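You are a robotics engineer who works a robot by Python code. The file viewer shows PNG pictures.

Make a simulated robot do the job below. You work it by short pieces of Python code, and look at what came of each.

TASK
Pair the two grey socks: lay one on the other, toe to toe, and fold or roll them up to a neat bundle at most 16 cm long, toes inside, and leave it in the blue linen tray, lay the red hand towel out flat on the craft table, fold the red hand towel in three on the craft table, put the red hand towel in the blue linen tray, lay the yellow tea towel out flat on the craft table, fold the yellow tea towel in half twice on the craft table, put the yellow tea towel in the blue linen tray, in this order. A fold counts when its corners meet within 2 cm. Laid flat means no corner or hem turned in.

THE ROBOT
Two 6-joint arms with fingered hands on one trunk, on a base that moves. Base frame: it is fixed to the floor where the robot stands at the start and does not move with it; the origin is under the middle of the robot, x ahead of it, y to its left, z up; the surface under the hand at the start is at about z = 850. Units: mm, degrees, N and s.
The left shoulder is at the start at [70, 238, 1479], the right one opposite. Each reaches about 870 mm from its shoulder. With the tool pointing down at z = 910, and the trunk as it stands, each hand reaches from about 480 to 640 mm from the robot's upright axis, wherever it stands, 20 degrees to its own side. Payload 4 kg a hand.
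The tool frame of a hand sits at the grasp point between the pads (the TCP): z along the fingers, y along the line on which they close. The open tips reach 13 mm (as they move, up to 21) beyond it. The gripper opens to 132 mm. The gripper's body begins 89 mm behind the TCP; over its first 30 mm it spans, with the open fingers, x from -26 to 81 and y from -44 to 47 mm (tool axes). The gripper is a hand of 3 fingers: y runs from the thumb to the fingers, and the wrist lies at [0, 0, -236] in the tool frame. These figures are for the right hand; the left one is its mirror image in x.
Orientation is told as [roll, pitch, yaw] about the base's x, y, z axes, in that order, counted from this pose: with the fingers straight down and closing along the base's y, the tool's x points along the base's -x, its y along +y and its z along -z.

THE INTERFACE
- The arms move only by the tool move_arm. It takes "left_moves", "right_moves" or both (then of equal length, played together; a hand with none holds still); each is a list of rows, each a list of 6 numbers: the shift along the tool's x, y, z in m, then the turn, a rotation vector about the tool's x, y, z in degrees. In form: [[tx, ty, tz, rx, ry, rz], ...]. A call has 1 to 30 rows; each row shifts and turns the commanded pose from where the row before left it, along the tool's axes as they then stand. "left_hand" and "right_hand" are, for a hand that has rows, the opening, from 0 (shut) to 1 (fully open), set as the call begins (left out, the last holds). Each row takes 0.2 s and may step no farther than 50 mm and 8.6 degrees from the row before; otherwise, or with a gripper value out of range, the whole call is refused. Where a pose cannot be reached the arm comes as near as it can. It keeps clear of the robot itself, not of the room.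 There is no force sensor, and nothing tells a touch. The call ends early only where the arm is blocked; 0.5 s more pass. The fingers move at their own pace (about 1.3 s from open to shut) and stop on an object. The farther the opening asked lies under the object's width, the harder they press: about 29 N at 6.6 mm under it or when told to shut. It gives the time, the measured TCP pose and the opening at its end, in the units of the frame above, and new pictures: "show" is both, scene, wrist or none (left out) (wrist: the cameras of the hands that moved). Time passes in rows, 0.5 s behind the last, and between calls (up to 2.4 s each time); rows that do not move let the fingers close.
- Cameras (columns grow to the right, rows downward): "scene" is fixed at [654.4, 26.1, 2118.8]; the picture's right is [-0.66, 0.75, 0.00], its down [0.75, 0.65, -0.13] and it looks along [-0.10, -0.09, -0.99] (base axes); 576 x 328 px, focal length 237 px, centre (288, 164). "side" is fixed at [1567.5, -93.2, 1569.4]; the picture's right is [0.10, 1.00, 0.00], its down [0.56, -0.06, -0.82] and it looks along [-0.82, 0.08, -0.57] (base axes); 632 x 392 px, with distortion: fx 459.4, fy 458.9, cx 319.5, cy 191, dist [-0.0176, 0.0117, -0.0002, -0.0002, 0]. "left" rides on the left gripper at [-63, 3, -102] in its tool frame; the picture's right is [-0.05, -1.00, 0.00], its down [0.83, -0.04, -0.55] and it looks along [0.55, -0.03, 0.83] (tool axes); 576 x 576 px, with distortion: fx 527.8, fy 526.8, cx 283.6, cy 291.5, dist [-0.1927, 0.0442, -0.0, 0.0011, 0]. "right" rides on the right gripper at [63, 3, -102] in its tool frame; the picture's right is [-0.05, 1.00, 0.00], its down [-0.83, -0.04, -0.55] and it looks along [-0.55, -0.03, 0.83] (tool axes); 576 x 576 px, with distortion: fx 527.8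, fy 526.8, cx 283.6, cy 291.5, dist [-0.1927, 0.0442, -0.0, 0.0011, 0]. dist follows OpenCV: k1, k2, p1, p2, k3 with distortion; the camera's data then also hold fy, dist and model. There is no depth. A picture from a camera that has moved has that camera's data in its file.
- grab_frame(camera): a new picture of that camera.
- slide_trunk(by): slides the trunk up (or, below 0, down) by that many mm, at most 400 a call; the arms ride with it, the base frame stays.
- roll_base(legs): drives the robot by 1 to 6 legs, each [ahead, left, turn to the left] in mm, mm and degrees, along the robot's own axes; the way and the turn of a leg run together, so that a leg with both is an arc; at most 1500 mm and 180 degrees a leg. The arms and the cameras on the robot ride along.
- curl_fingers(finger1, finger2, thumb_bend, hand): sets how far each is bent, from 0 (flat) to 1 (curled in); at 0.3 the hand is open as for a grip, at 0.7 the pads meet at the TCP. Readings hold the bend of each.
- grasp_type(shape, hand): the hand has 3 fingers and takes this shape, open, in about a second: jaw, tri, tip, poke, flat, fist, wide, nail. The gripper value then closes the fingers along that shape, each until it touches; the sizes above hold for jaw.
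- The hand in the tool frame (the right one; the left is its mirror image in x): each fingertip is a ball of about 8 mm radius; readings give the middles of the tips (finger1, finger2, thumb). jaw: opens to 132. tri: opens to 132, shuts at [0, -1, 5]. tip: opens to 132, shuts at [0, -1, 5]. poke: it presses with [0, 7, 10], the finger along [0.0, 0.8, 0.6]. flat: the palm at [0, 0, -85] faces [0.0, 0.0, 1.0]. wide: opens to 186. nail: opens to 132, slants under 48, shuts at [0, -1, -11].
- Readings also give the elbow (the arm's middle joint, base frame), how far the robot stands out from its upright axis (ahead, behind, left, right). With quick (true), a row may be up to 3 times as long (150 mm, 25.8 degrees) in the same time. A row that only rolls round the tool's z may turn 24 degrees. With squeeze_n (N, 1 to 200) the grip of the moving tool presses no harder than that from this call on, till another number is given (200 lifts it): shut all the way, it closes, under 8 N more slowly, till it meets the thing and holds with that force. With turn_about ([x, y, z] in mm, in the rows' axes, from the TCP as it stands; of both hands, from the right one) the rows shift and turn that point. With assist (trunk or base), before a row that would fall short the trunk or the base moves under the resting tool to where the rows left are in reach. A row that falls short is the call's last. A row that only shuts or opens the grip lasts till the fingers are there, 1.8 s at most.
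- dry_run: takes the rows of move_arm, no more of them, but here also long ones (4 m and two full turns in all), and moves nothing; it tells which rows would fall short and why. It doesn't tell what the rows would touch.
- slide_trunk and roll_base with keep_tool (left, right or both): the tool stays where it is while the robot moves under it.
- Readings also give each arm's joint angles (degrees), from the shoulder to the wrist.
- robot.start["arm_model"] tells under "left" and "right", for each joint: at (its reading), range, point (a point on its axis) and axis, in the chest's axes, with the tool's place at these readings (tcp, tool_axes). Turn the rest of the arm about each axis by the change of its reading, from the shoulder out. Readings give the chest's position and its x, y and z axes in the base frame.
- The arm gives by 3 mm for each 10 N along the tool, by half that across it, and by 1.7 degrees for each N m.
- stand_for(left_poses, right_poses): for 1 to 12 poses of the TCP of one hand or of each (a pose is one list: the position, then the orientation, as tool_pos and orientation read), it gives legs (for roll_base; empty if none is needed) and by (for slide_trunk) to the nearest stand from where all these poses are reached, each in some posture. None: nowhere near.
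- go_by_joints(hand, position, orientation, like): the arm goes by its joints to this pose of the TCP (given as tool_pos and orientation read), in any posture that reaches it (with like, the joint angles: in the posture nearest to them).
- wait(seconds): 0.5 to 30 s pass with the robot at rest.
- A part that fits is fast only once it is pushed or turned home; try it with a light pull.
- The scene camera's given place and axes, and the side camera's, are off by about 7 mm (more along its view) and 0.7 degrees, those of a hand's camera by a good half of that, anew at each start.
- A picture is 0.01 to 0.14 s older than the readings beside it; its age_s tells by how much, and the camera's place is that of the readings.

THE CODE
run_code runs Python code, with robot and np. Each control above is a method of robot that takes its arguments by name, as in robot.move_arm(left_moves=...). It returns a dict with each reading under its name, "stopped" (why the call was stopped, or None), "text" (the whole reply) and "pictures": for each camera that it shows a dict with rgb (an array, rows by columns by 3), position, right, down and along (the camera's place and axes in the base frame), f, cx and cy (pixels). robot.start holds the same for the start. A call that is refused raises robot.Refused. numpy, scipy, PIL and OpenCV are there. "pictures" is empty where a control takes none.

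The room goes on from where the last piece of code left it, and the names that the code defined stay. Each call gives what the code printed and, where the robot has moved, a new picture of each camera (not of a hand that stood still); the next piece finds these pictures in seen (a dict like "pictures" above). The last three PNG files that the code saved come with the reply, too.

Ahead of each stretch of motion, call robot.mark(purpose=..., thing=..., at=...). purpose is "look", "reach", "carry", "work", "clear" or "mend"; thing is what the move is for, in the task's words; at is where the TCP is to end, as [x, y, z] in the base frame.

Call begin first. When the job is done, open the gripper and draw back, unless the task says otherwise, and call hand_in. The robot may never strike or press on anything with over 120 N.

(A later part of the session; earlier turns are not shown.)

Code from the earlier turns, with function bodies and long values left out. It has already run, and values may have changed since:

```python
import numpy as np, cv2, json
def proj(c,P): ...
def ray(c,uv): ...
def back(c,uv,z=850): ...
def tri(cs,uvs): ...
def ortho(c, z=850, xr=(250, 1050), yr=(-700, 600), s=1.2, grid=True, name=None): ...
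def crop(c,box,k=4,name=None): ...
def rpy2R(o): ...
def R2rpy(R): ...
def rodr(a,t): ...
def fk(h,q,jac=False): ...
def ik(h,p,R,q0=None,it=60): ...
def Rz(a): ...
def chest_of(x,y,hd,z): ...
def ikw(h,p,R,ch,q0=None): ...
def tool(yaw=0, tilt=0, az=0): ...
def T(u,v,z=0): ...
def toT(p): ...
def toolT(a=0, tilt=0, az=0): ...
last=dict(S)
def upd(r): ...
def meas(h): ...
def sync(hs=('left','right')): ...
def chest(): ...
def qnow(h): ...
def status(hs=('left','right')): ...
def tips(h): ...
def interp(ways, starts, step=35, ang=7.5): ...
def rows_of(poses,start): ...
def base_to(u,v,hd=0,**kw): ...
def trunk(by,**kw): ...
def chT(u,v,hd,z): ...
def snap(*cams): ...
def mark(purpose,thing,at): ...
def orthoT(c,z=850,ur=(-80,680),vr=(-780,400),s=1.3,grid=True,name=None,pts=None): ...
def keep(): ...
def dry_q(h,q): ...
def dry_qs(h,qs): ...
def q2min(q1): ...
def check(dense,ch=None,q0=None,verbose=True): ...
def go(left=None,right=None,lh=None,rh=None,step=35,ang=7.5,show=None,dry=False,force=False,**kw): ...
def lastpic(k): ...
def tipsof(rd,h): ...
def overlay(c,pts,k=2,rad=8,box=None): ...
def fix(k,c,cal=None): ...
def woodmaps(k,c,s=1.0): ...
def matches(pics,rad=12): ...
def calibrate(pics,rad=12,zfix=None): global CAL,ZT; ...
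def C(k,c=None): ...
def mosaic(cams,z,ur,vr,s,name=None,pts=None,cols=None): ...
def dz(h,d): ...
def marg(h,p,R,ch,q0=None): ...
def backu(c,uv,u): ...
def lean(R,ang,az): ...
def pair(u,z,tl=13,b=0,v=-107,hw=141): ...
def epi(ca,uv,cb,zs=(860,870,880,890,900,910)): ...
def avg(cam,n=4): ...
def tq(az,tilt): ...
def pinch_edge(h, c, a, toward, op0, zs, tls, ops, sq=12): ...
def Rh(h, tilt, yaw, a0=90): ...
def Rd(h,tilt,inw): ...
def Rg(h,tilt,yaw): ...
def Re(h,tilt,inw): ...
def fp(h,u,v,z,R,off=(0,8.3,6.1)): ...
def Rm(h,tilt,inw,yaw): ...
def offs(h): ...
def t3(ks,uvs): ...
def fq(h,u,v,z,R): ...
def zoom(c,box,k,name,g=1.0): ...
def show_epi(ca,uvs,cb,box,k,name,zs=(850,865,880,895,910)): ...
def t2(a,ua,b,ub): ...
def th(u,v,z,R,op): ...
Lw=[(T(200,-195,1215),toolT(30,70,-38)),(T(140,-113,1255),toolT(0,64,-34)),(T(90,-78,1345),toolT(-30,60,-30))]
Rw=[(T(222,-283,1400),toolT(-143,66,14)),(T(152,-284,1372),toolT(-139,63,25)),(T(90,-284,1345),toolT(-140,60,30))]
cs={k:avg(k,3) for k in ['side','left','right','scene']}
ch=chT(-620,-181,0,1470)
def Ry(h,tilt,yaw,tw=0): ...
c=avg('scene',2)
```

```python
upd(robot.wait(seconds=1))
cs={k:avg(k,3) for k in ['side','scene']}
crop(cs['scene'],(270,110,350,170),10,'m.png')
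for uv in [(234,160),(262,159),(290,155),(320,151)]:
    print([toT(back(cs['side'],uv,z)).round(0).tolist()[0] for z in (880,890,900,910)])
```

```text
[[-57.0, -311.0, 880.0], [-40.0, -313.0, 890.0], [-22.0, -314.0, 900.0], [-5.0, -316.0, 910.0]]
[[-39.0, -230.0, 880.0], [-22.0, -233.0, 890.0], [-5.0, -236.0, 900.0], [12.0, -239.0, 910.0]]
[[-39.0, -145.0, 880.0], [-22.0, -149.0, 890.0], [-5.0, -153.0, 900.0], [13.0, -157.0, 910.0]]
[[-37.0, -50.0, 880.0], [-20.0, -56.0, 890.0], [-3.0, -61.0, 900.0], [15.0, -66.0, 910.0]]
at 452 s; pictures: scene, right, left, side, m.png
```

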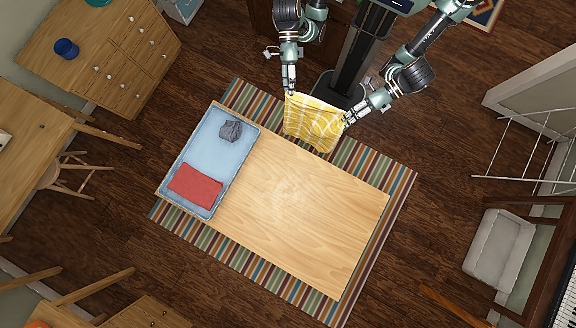

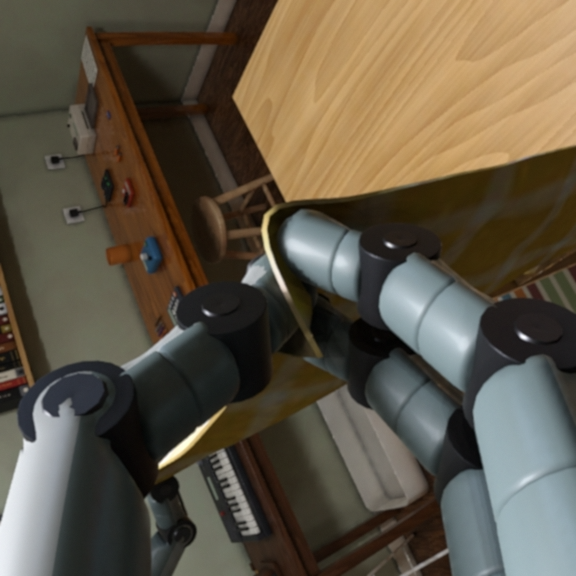

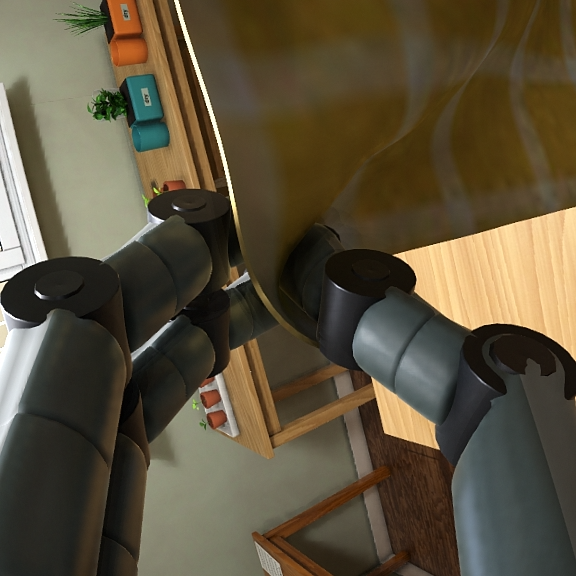

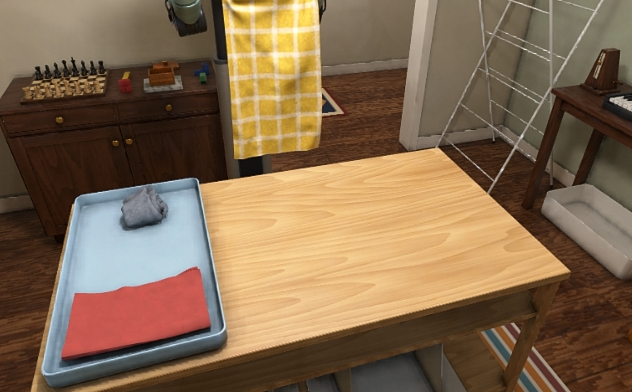

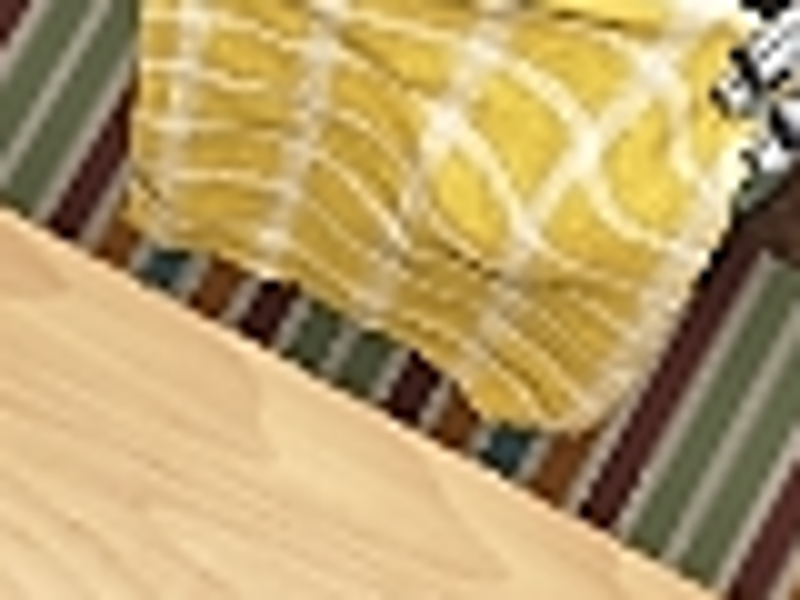

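```python
def Rz2(h,tilt,inw,yaw):
    if h=='left': return Rm('left',tilt,inw,yaw)
    return Rz(yaw)@lean(toolT(-162,inw,90),tilt,0)
mark('work','yellow tea towel',T(-55,-181,1146))
trunk(-202); status()
Lw=[(T(-30,-72,1030),Ry('left',45,30)),(T(70,-71,905),Rz2('left',25,12,5))]
Rw=[(T(-30,-289,1030),Ry('right',45,30,12)),(T(70,-290,905),Rz2('right',25,12,5))]
mark('work','yellow tea towel',T(415,-181,905))
go(left=Lw,right=Rw,step=30)
status()
```

```text
left T [ -52.4  -69.4 1142.4] meas-cmd [0. 0. 0.] rot err 0.0 open 0.0 q [  28.   -9.  125.   18. -102.  -19.]
right T [ -50.9 -287.5 1143.9] meas-cmd [0. 0. 0.] rot err 0.0 open 0.0 q [  29.   -8.  124.   19. -103.  152.]
base T [-623. -183.] hd 0.3 chest z 1270.0 t 455.1
left 10 rows; bad [(0, 'body1.2'), (1, 'body2.4'), (2, 'body3.4'), (3, 'body4.0'), (4, 'body2.8'), (5, 'body1.3')] qmin [  22.  -14.   67.    4. -103.  -26.] qmax [ 40. -10. 124.  13. -83.  -3.]
right 10 rows; bad [(3, 'body0.1')] qmin [  22.  -10.   68.    7. -102.  144.] qmax [ 39.  -8. 124.  18. -84. 159.]
left hand would fall short: row 3, 4 (row 3: the arm would meet the robot's body; short by 16.0 mm and 2.0 degrees; another posture of the arm reaches the last pose; with assist the robot looks for a place from which the rows are in reach)
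right hand would fall short: row 4 (row 4: the arm would meet the robot's body; short by 6.0 mm and 1.0 degrees; another posture of the arm reaches the last pose; with assist the robot looks for a place from which the rows are in reach)
left fingertips at the last pose, as now bent (base frame): [[459.0, 11.0, 903.0], [459.0, 35.0, 897.0], [450.0, 22.0, 898.0]]
right fingertips at the last pose, as now bent (base frame): [[505.0, -200.0, 897.0], [491.0, -181.0, 898.0], [503.0, -187.0, 903.0]]
Traceback (most recent call last):
  File "code179", line 9, in <module>
    go(left=Lw,right=Rw,step=30)
    ~~^^^^^^^^^^^^^^^^^^^^^^^^^^
  File "code11", line 24, in go
    raise RuntimeError('dry run falls short; nothing moved')
RuntimeError: dry run falls short; nothing moved
at 455 s; pictures: scene, right, left, side
```

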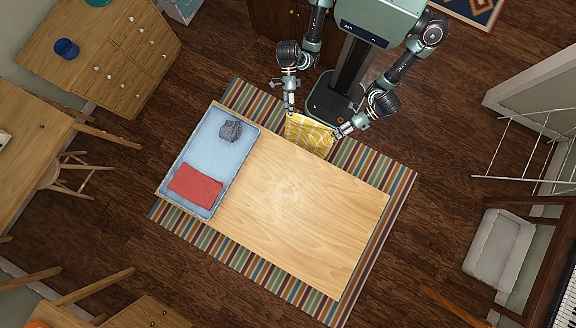

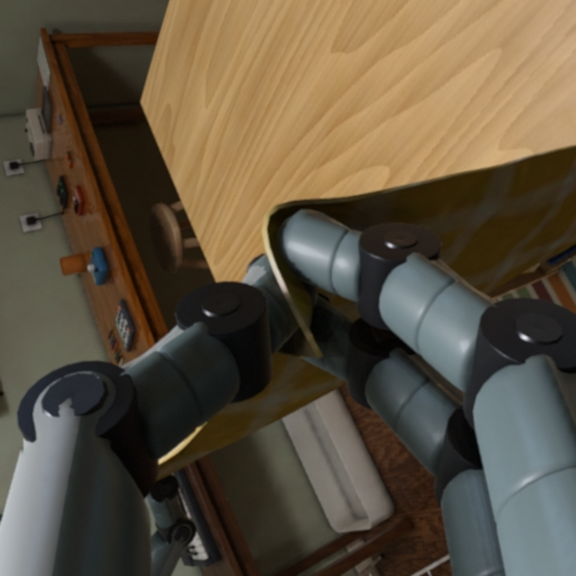

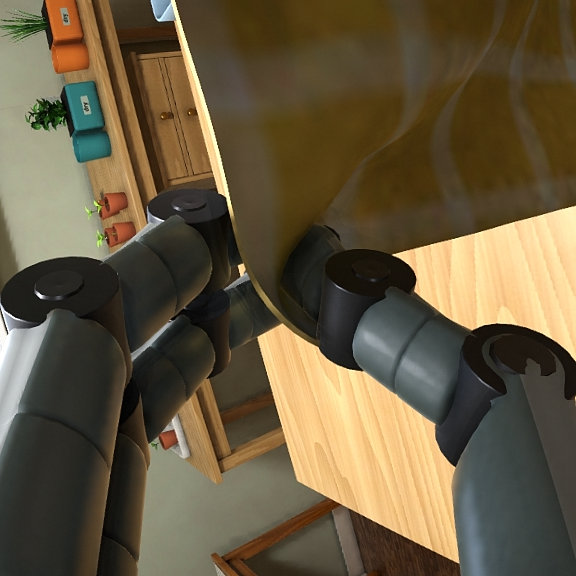

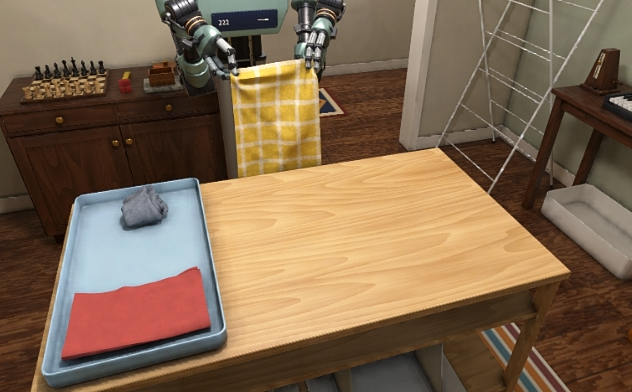

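```python
Lw=[(T(-15,-71,1030),Ry('left',47,36)),(T(70,-71,905),Rz2('left',25,13,5))]
Rw=[(T(-15,-289,1030),Ry('right',47,36,12)),(T(70,-290,905),Rz2('right',25,13,5))]
go(left=Lw,right=Rw,step=30)
base_to(-278,-181,0); status()
cs={k:avg(k,3) for k in ['scene','side','left','right']}
mosaic([cs['scene'],cs['side'],cs['left'],cs['right']],853,(-80,560),(-380,20),1.2,name='m.png',cols=4)
crop(cs['side'],(210,140,410,300),5,'s.png')
```

```text
left T [422.8 -65.8 902.4] meas-cmd [0. 0. 0.] rot err 0.0 open 0.0 q [ 39.  -9.  69.   7. -84.  -4.]
right T [ 422.7 -285.1  901.3] meas-cmd [0. 0. 0.] rot err 0.0 open 0.0 q [ 38.  -8.  70.   8. -84. 159.]
base T [-273. -177.] hd 0.5 chest z 1273.3 t 461.0
at 461 s; pictures: scene, right, left, side, m.png, s.png
```

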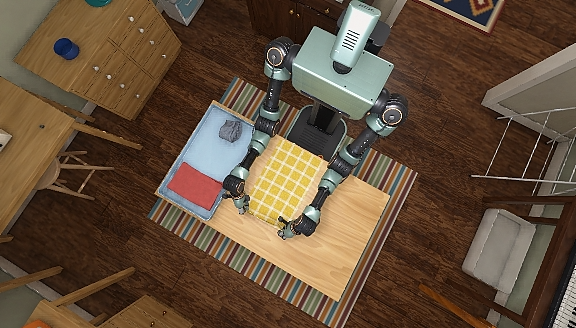

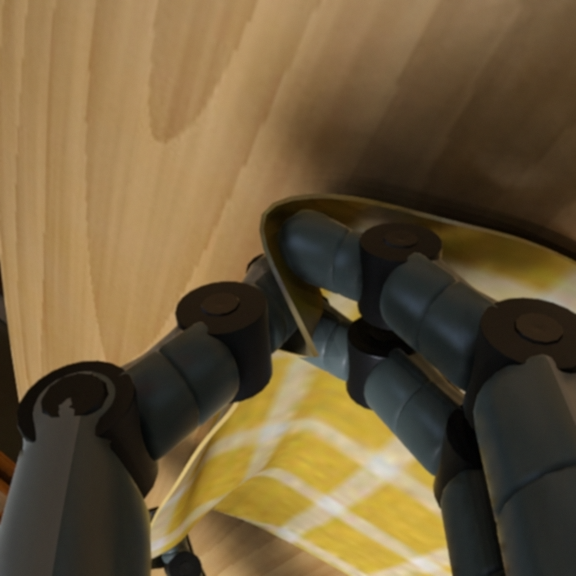

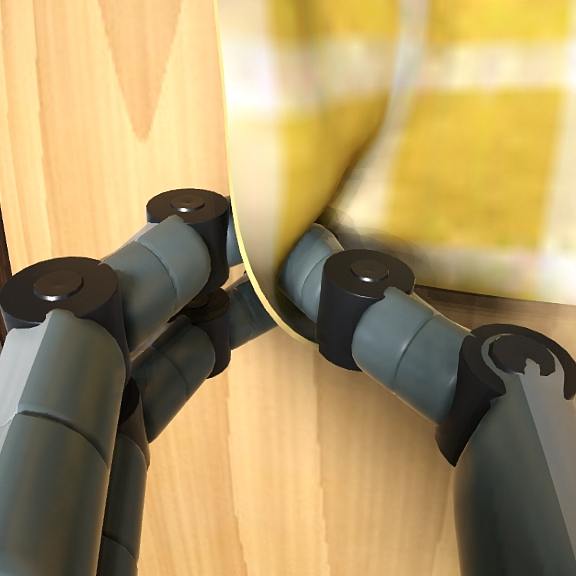

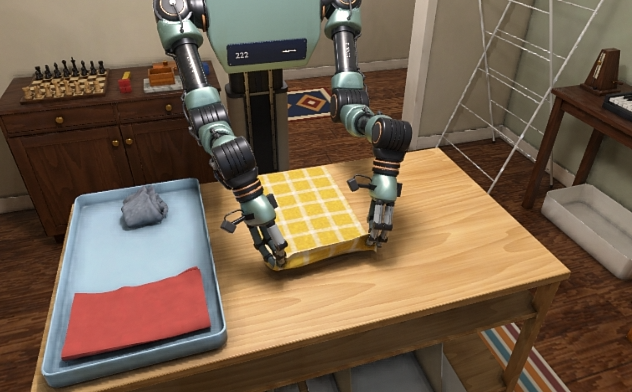

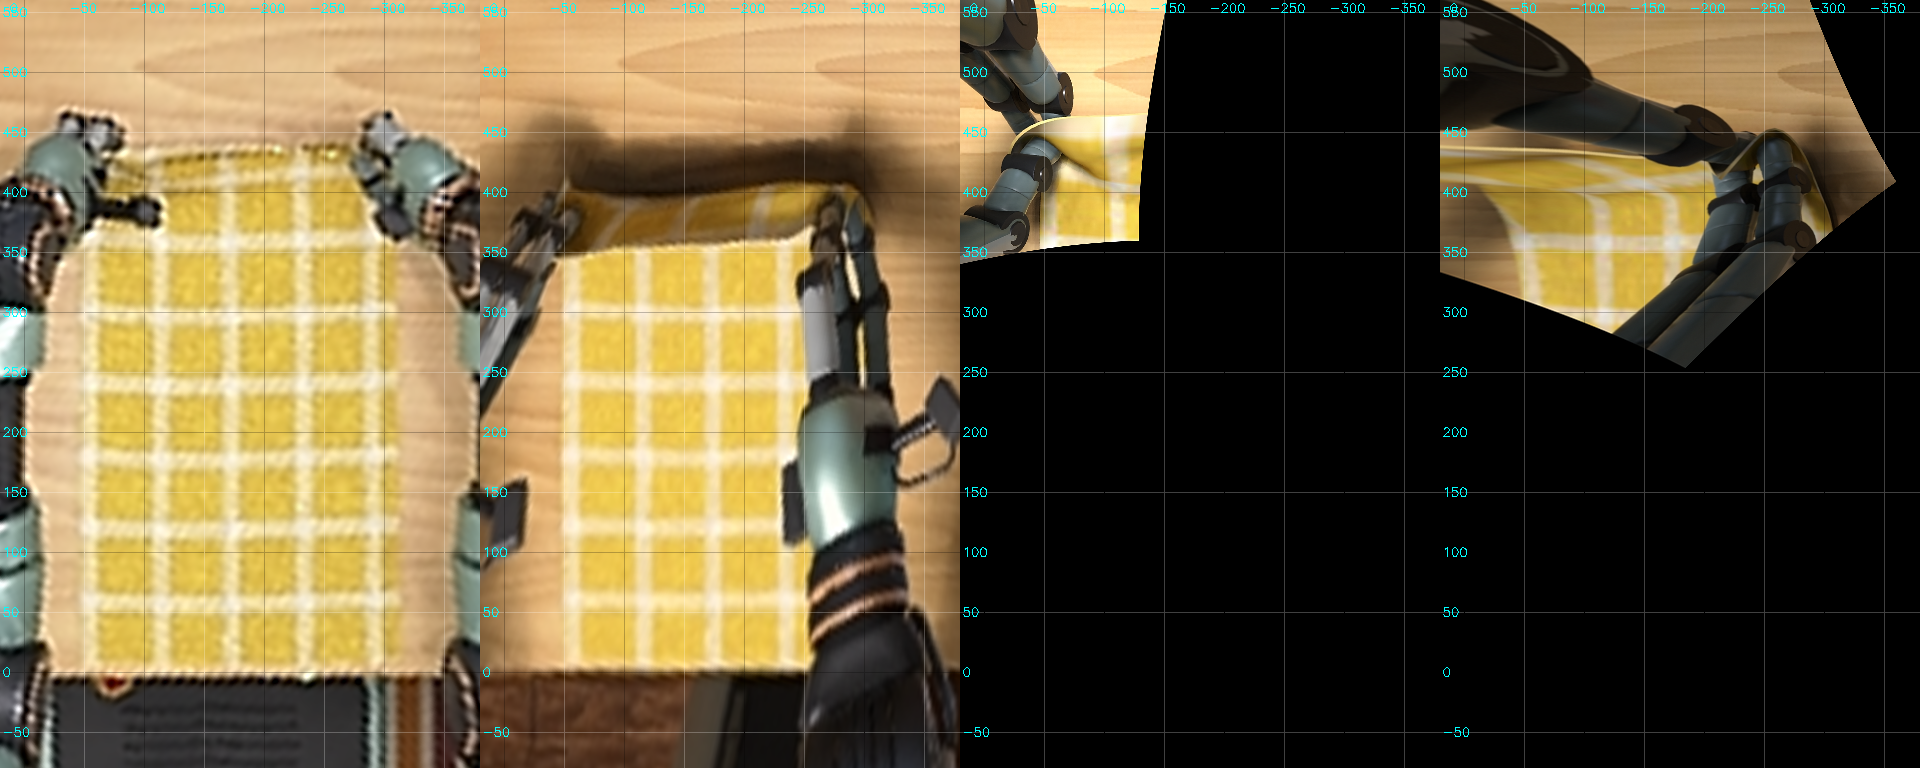

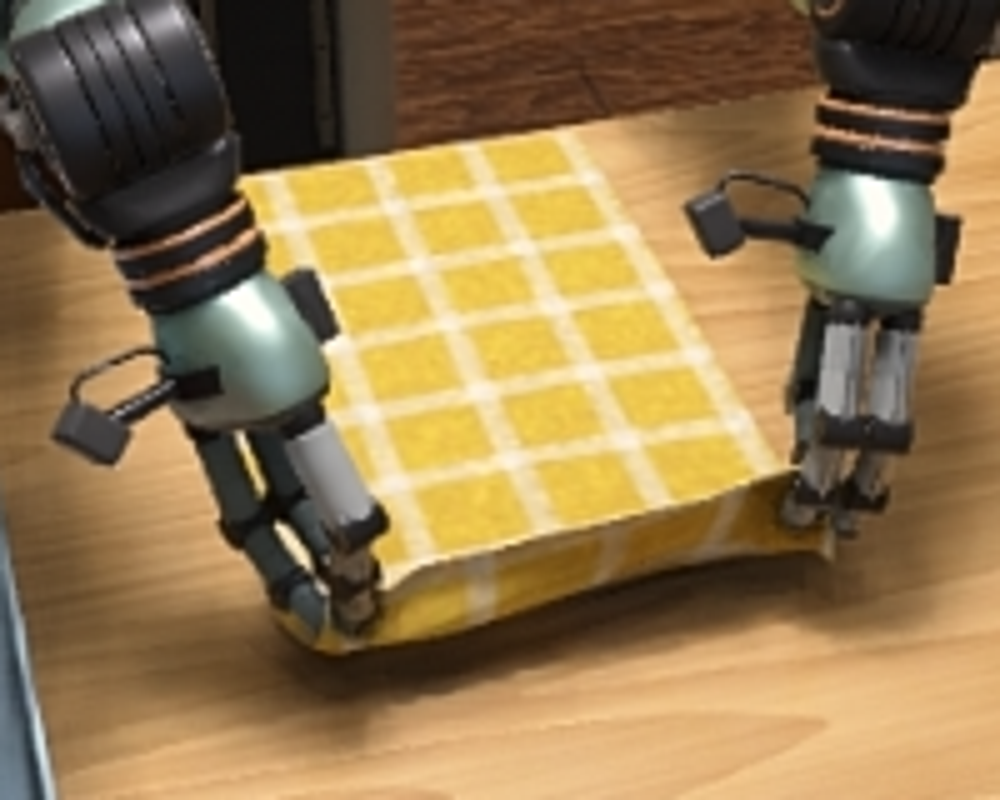

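```python
mark('work','yellow tea towel',T(466,-179,872))
go(left=[(T(447,-67,885),Rz2('left',23,7,2)),(T(467,-68,872),Rz2('left',22,2,0))],
   right=[(T(447,-288,885),Rz2('right',23,7,2)),(T(467,-291,872),Rz2('right',22,2,0))],step=12)
status()
for h in ('left','right'): print(last[h+'_opening'],toT(tips(h)).round(1).tolist(),offs(h).round(1))
cs={k:avg(k,3) for k in ['scene','side']}
mosaic([cs['scene'],cs['side']],853,(-40,560),(-380,20),1.2,name='m.png',cols=4)
d=go(left=[(T(480,-68,876),Rz2('left',26,1,0)),(T(508,-67,881),Rz2('left',35,0,0))],
   right=[(T(480,-291,876),Rz2('right',26,1,0)),(T(508,-292,882),Rz2('right',35,0,0))],step=8,dry=True)
```

```text
left T [467.1 -67.4 873.5] meas-cmd [-0.   0.6  1.5] rot err 0.2 open 0.0 q [ 53. -12.  40.  -9. -71.   9.]
right T [ 468.  -288.8  872.8] meas-cmd [0.5 2.4 0.8] rot err 0.1 open 0.0 q [ 52. -11.  42.  -9. -72. 171.]
base T [-273. -177.] hd 0.5 chest z 1273.3 t 462.8
0.0 [[474.0, -79.9, 869.9], [474.8, -55.6, 868.9], [465.0, -67.7, 868.7]] [0.1 0.6 1.5]
0.0 [[470.8, -300.8, 867.6], [465.8, -277.3, 865.7], [474.0, -287.5, 870.6]] [1.  2.2 0.8]
left 6 rows; bad [] qmin [ 49. -14.  45. -16. -71.   9.] qmax [ 50. -14.  45. -11. -59.  11.]
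right 6 rows; bad [] qmin [ 47. -12.  49. -13. -73. 170.] qmax [ 48. -11.  50.  -9. -61. 171.]
every row is in reach
left fingertips at the last pose, as now bent (base frame): [[886.0, 109.0, 881.0], [882.0, 133.0, 880.0], [875.0, 119.0, 877.0]]
right fingertips at the last pose, as now bent (base frame): [[931.0, -112.0, 880.0], [922.0, -90.0, 876.0], [930.0, -98.0, 883.0]]
at 463 s; pictures: scene, right, left, side, m.png
```

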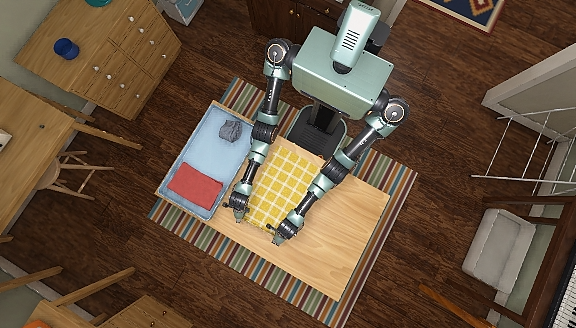

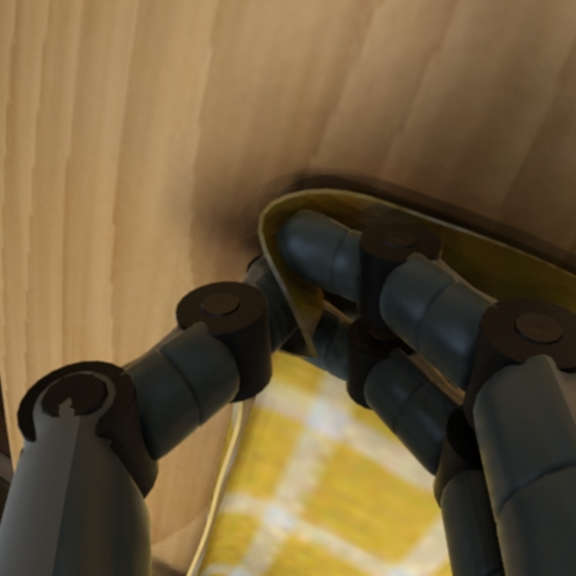

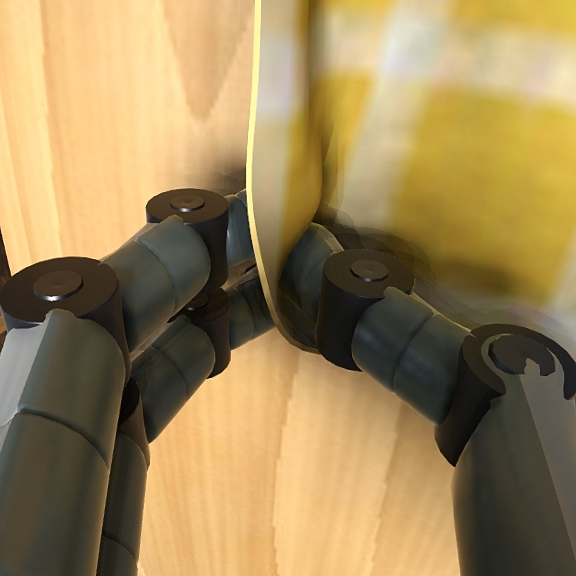

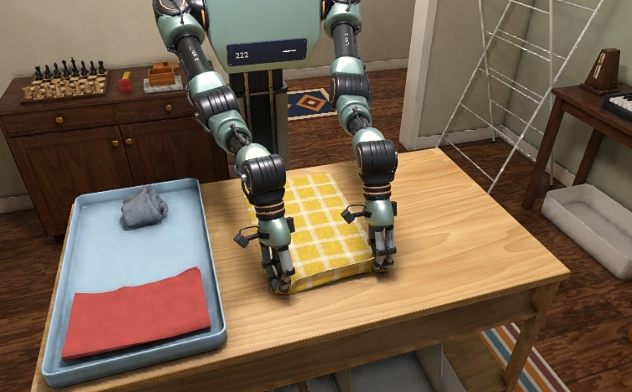

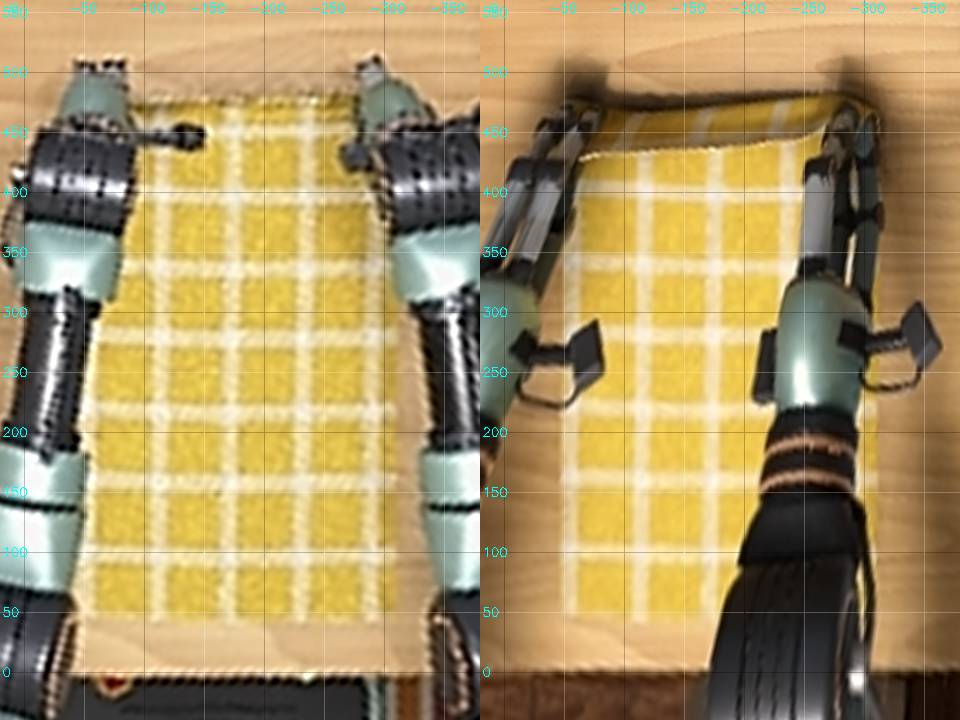

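```python
mark('clear','yellow tea towel',T(525,-179,884))
go(left=[(T(480,-68,875),Rz2('left',26,1,0)),(T(524,-66,881),Rz2('left',37,0,0))],
   right=[(T(480,-291,876),Rz2('right',26,1,0)),(T(524,-293,883),Rz2('right',37,0,0))],step=7,lh=0.19,rh=0.19)
for h in ('left','right'): print(last[h+'_opening'],toT(tips(h)).round(1).tolist(),offs(h).round(1))
cs={k:avg(k,3) for k in ['scene','side']}
crop(cs['side'],(230,160,430,330),5,'s.png')
```

```text
left 9 rows; bad [] qmin [ 50. -14.  38. -16. -71.   9.] qmax [ 52. -14.  45. -11. -54.  13.]
right 9 rows; bad [(8, 1)] qmin [ 48. -11.  43. -13. -73. 170.] qmax [ 50. -11.  49.  -9. -56. 172.]
right hand would fall short: row 9 (row 9: joint 6 at its end (1 is at the shoulder); short by 7.0 mm and 2.0 degrees; the last pose is in reach with the trunk moved by -50.0 mm; with assist the robot looks for a place from which the rows are in reach)
left fingertips at the last pose, as now bent (base frame): [[901.0, 113.0, 881.0], [897.0, 137.0, 880.0], [891.0, 123.0, 877.0]]
right fingertips at the last pose, as now bent (base frame): [[947.0, -110.0, 881.0], [938.0, -88.0, 877.0], [946.0, -96.0, 884.0]]
Traceback (most recent call last):
  File "code182", line 2, in <module>
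    go(left=[(T(480,-68,875),Rz2('left',26,1,0)),(T(524,-66,881),Rz2('left',37,0,0))],
    ~~^^^^^^^^^^^^^^^^^^^^^^^^^^^^^^^^^^^^^^^^^^^^^^^^^^^^^^^^^^^^^^^^^^^^^^^^^^^^^^^^
  File "code11", line 24, in go
    raise RuntimeError('dry run falls short; nothing moved')
RuntimeError: dry run falls short; nothing moved
at 463 s; pictures: scene, side
```

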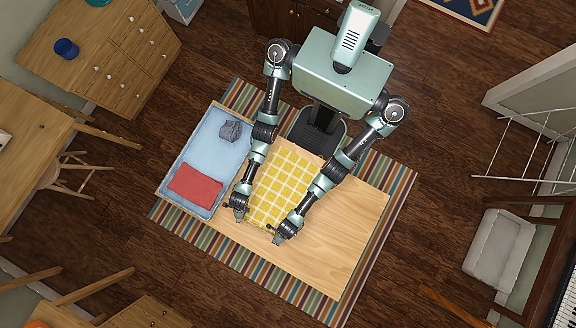

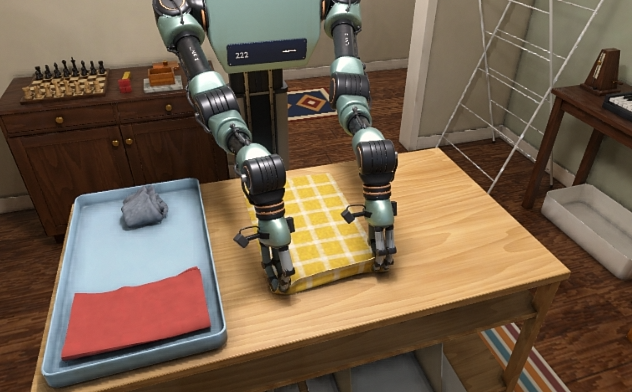

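```python
go(left=[(T(479,-68,875),Rz2('left',26,1,0))],right=[(T(479,-291,876),Rz2('right',26,1,3))],step=5,lh=0.19,rh=0.19)
print(last['left_opening'],last['right_opening'])
go(left=[(T(524,-66,881),Rz2('left',37,0,0))],right=[(T(524,-293,883),Rz2('right',37,0,6))],step=9)
for h in ('left','right'): print(last[h+'_opening'],toT(tips(h)).round(1).tolist(),offs(h).round(1))
cs={k:avg(k,3) for k in ['scene','side']}
crop(cs['side'],(230,160,430,330),5,'s.png')
```

```text
25.7 25.3
25.7 [[539.7, -77.6, 889.7], [538.7, -53.6, 889.4], [504.0, -66.6, 865.7]] [-4.4 -0.2  0.8]
25.3 [[516.6, -311.6, 869.9], [508.7, -289.7, 865.7], [543.3, -283.9, 892.4]] [ 0.7 -0.   0.3]
at 466 s; pictures: scene, right, left, side, s.png
```

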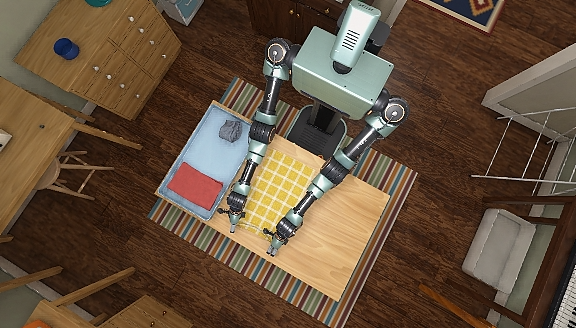

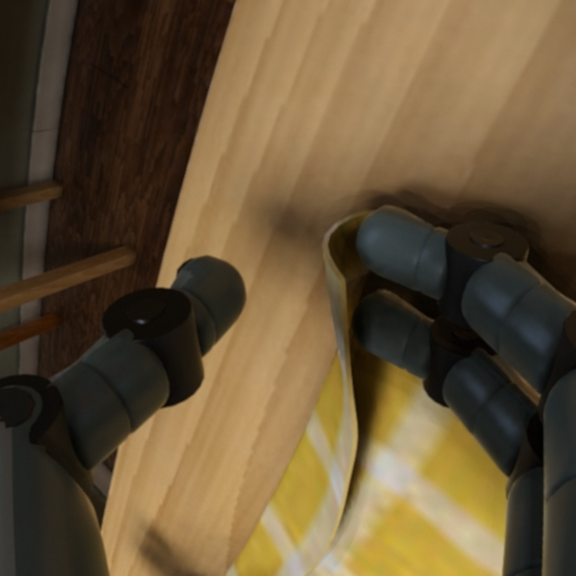

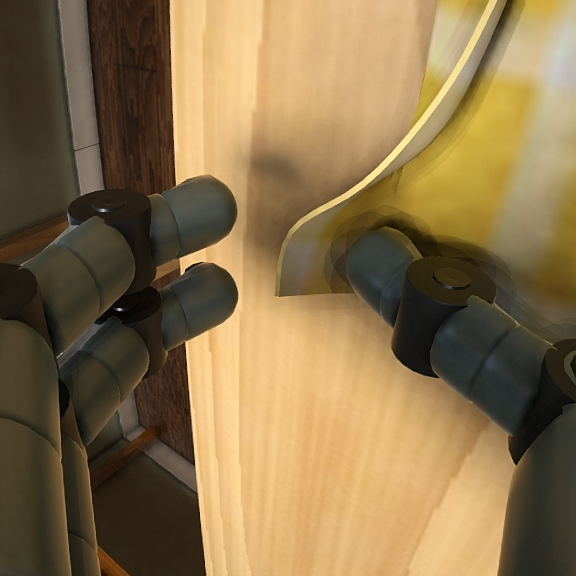

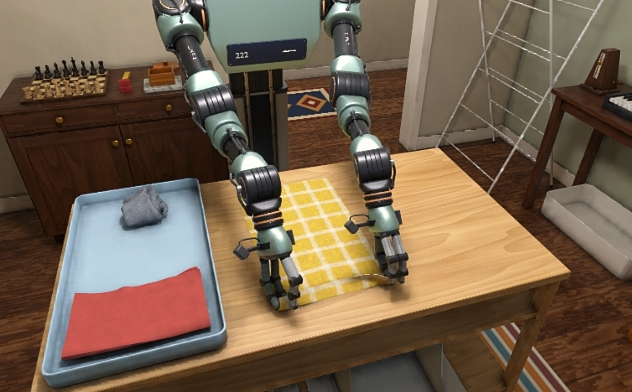

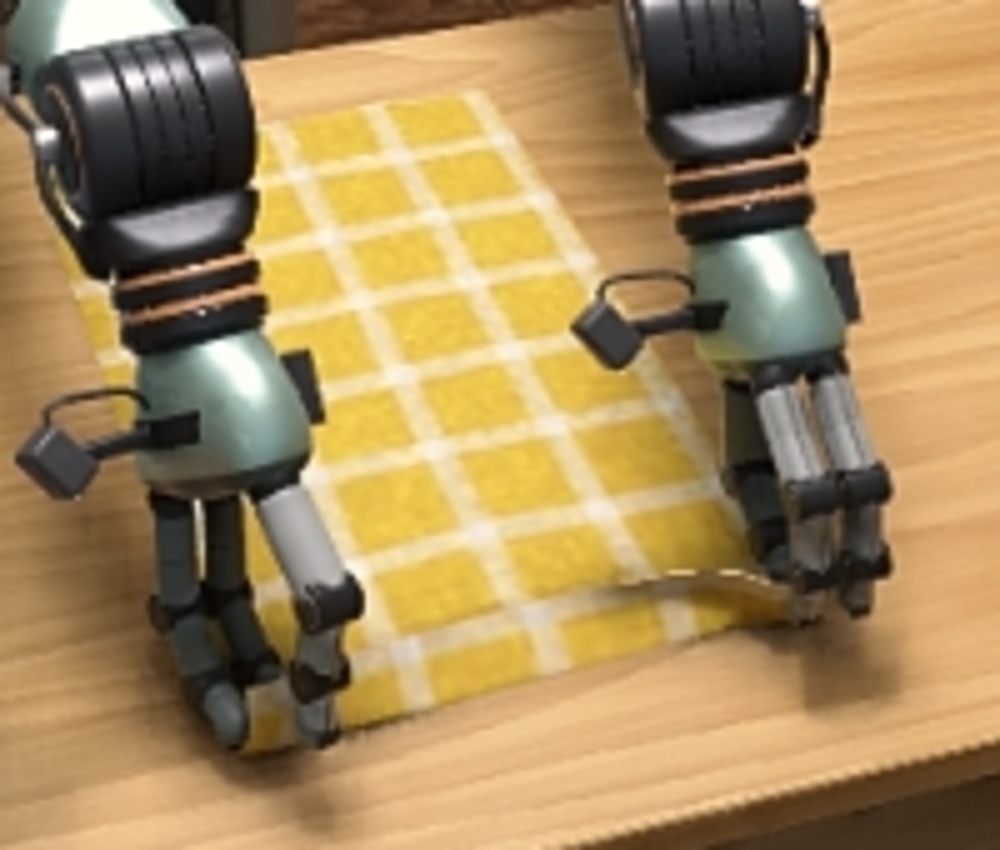

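```python
mark('mend','yellow tea towel',T(553,-290,905))
Lw=[(T(524,-66,875.5),Rz2('left',37,0,0))]*3
Rw=[(T(522,-293,892),Rz2('right',39,0,7)),(T(533,-291,903),Rz2('right',44,0,9)),(T(556,-290,903),Rz2('right',50,0,10))]
go(left=Lw,right=Rw,step=7)
for h in ('left','right'): print(last[h+'_opening'],toT(tips(h)).round(1).tolist(),offs(h).round(1))
cs={k:avg(k,3) for k in ['scene','side']}
crop(cs['side'],(230,160,430,330),5,'s.png')
```

```text
24.3 [[541.4, -76.8, 885.1], [540.4, -52.8, 884.8], [507.0, -65.7, 861.2]] [-2.7  0.6  1.7]
25.3 [[551.7, -308.5, 888.3], [543.3, -287.1, 883.0], [570.7, -280.0, 916.8]] [-0.7  0.   0.6]
at 469 s; pictures: scene, right, left, side, s.png
```

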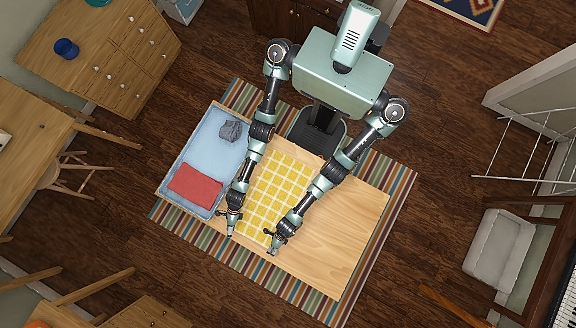

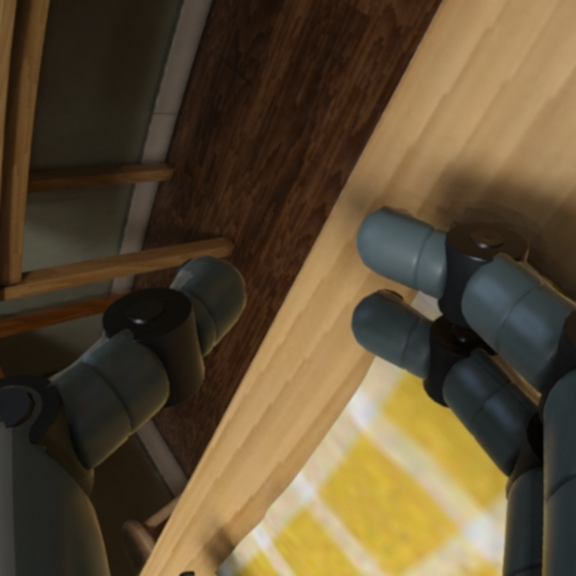

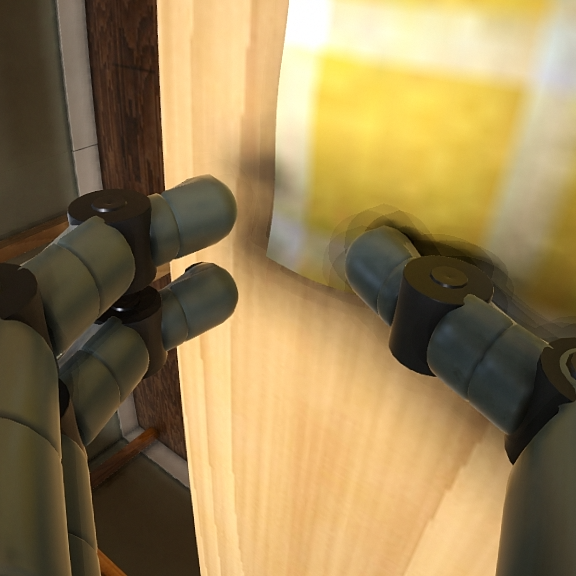

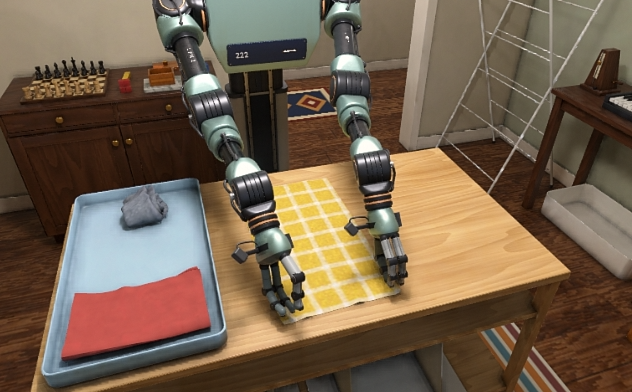

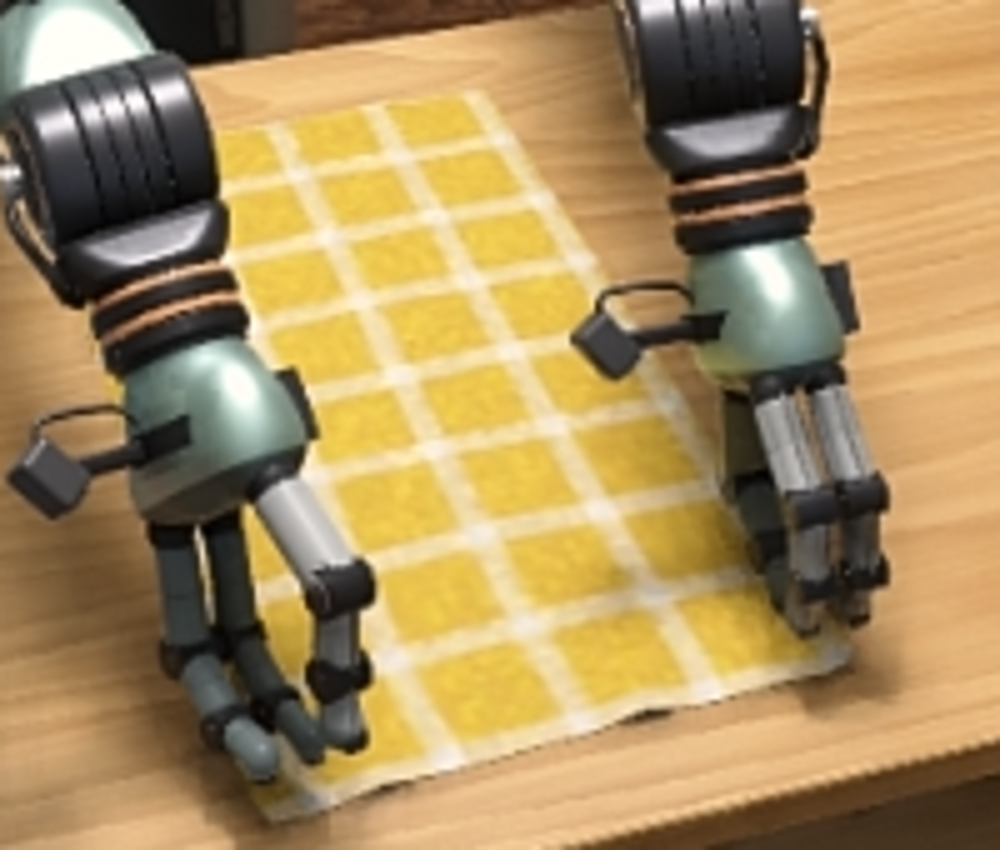

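```python
mark('clear','yellow tea towel',T(395,-181,935))
RL,RR=Rg('left',8,33),Rg('right',8,33)
RLa,RRa=lean(RL,10,-90),lean(RR,10,90)
Lw=[(T(515,-66,905),Rz2('left',36,0,0)),(T(470,-66,935),Rz2('left',28,5,10)),(T(420,-68,935),Rz2('left',20,8,22)),(T(385,-70,925),RLa)]
Rw=[(T(545,-292,925),Rz2('right',48,0,12)),(T(480,-300,945),lean(toolT(-95,6,90),32,0)),(T(425,-298,940),lean(toolT(-30,9,90),20,0)),(T(385,-292,925),RRa)]
go(left=Lw,right=Rw,step=25,ang=8.4,lh=0.1,rh=0.1,squeeze_n=25)
mark('reach','yellow tea towel',T(95,-181,925))
base_to(-565,-181,0); status()
cs={k:avg(k,4) for k in ['scene','side','left','right']}
mosaic([cs['scene'],cs['side'],cs['left'],cs['right']],853,(-20,600),(-380,20),1.2,name='m.png',cols=4)
crop(cs['side'],(230,160,430,330),5,'s.png')
```

```text
left T [ 84.6 -80.4 927.5] meas-cmd [0. 0. 0.] rot err 0.0 open 12.7 q [  48.   -9.   59.    8. -100.  -24.]
right T [  83.5 -303.8  929.7] meas-cmd [0. 0. 0.] rot err 0.0 open 12.8 q [  48.   -7.   61.    9. -101.  -25.]
base T [-562. -181.] hd -0.1 chest z 1271.2 t 477.9
at 478 s; pictures: scene, right, left, side, m.png, s.png
```

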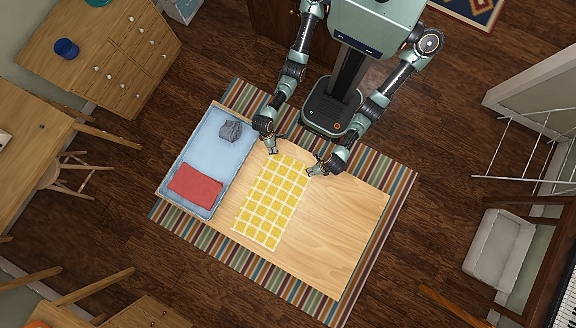

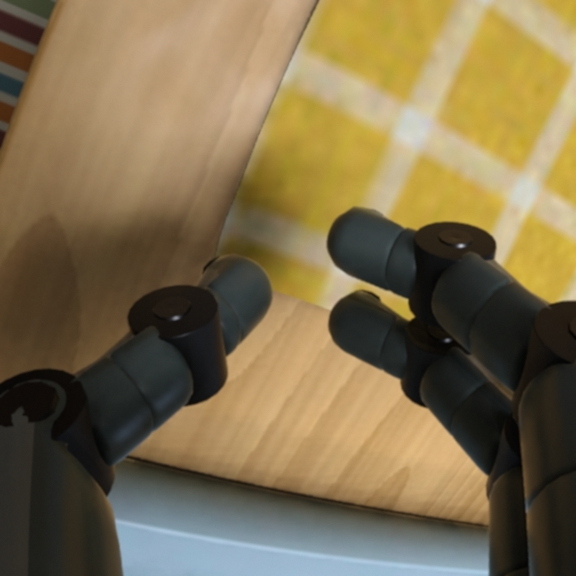

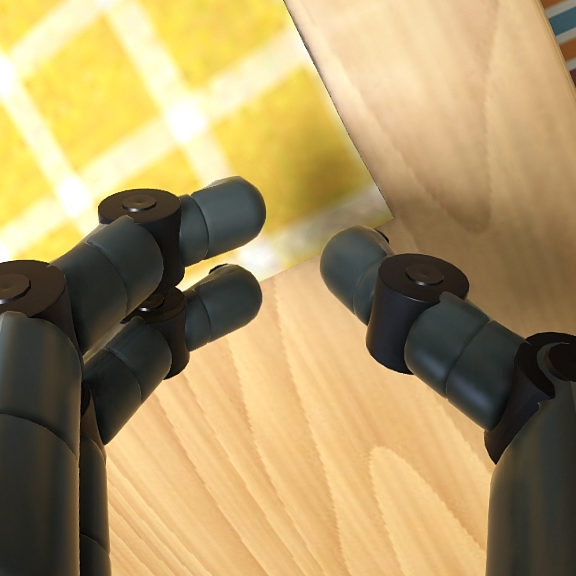

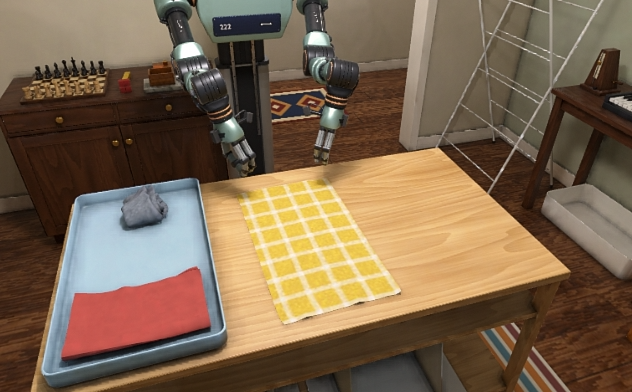

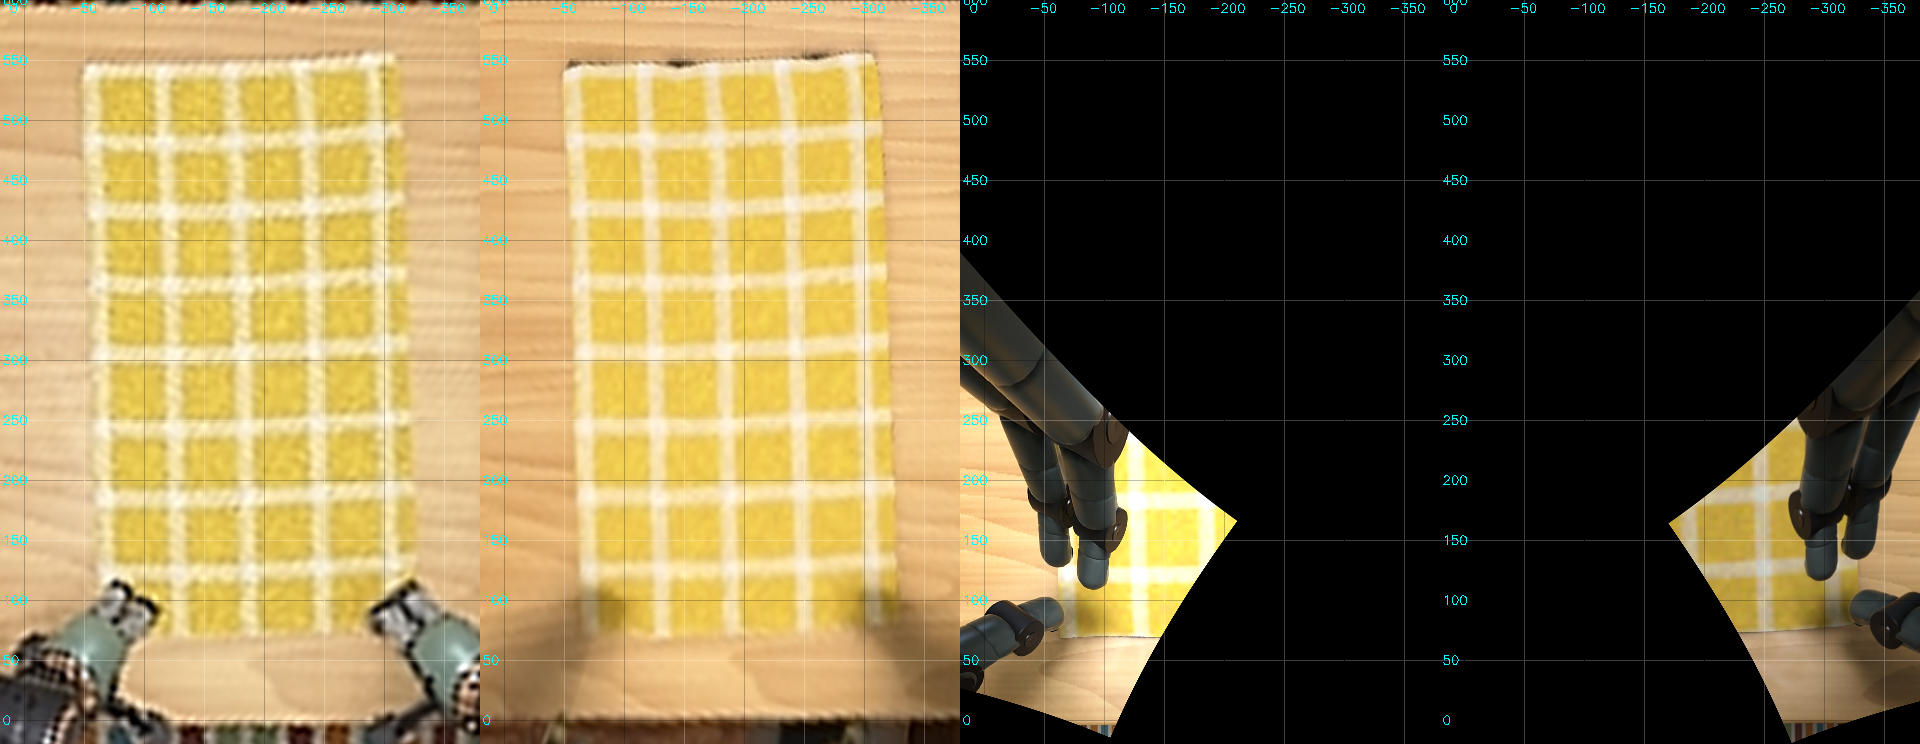

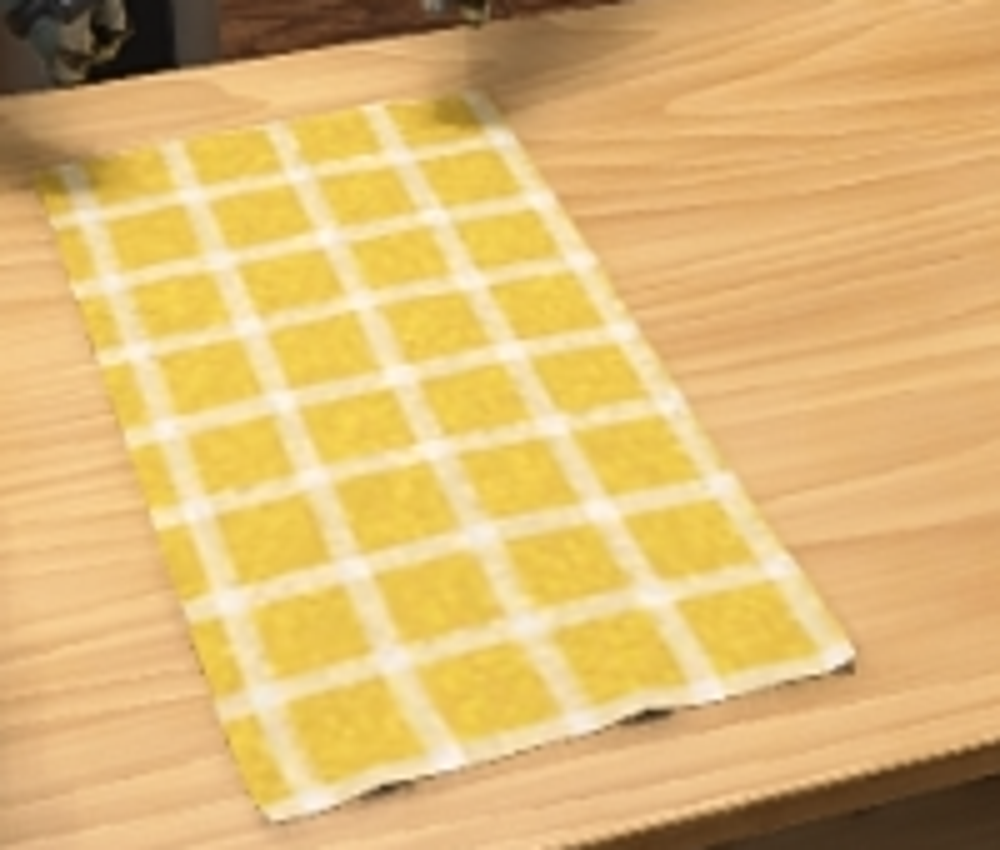

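```python
for h in ('left','right'):
    upd(robot.curl_fingers(finger1=0.7,finger2=0.7,thumb_bend=0.2,hand=h))
upd(robot.wait(seconds=0.8))
for h in ('left','right'): print(last[h+'_opening'],last[h+'_bend'],last[h+'_fingertips'])
oL=oR=np.zeros(3)
def Rq(h,t): return Rg(h,t,36)
mark('reach','yellow tea towel',fq('left',104,-90,859,Rq('left',4))[0])
d=go(left=[fq('left',104,-90,885,Rq('left',4))],right=[fq('right',111,-298,885,Rq('right',4))],step=15,dry=True)
```

```text
83.5 [0.7, 0.7, 0.28] [[-12.3, 8.3, 4.4], [12.1, 8.0, 5.7], [0.8, -90.8, -3.4]]
83.4 [0.7, 0.7, 0.18] [[12.4, 7.3, 4.7], [-12.4, 7.2, 6.2], [0.3, -89.0, -3.2]]
left 3 rows; bad [] qmin [  49.  -13.   42.   -6. -100.  -26.] qmax [ 55. -11.  57.   2. -94. -25.]
right 3 rows; bad [] qmin [  49.  -10.   41.   -4. -100.  -28.] qmax [ 56.  -8.  58.   5. -93. -26.]
every row is in reach
left fingertips at the last pose, as now bent (base frame): [[488.0, 2.0, 885.0], [498.0, 24.0, 885.0], [403.0, 52.0, 886.0]]
right fingertips at the last pose, as now bent (base frame): [[534.0, -180.0, 885.0], [552.0, -196.0, 884.0], [478.0, -260.0, 886.0]]
at 483 s; pictures: scene, right, left, side
```

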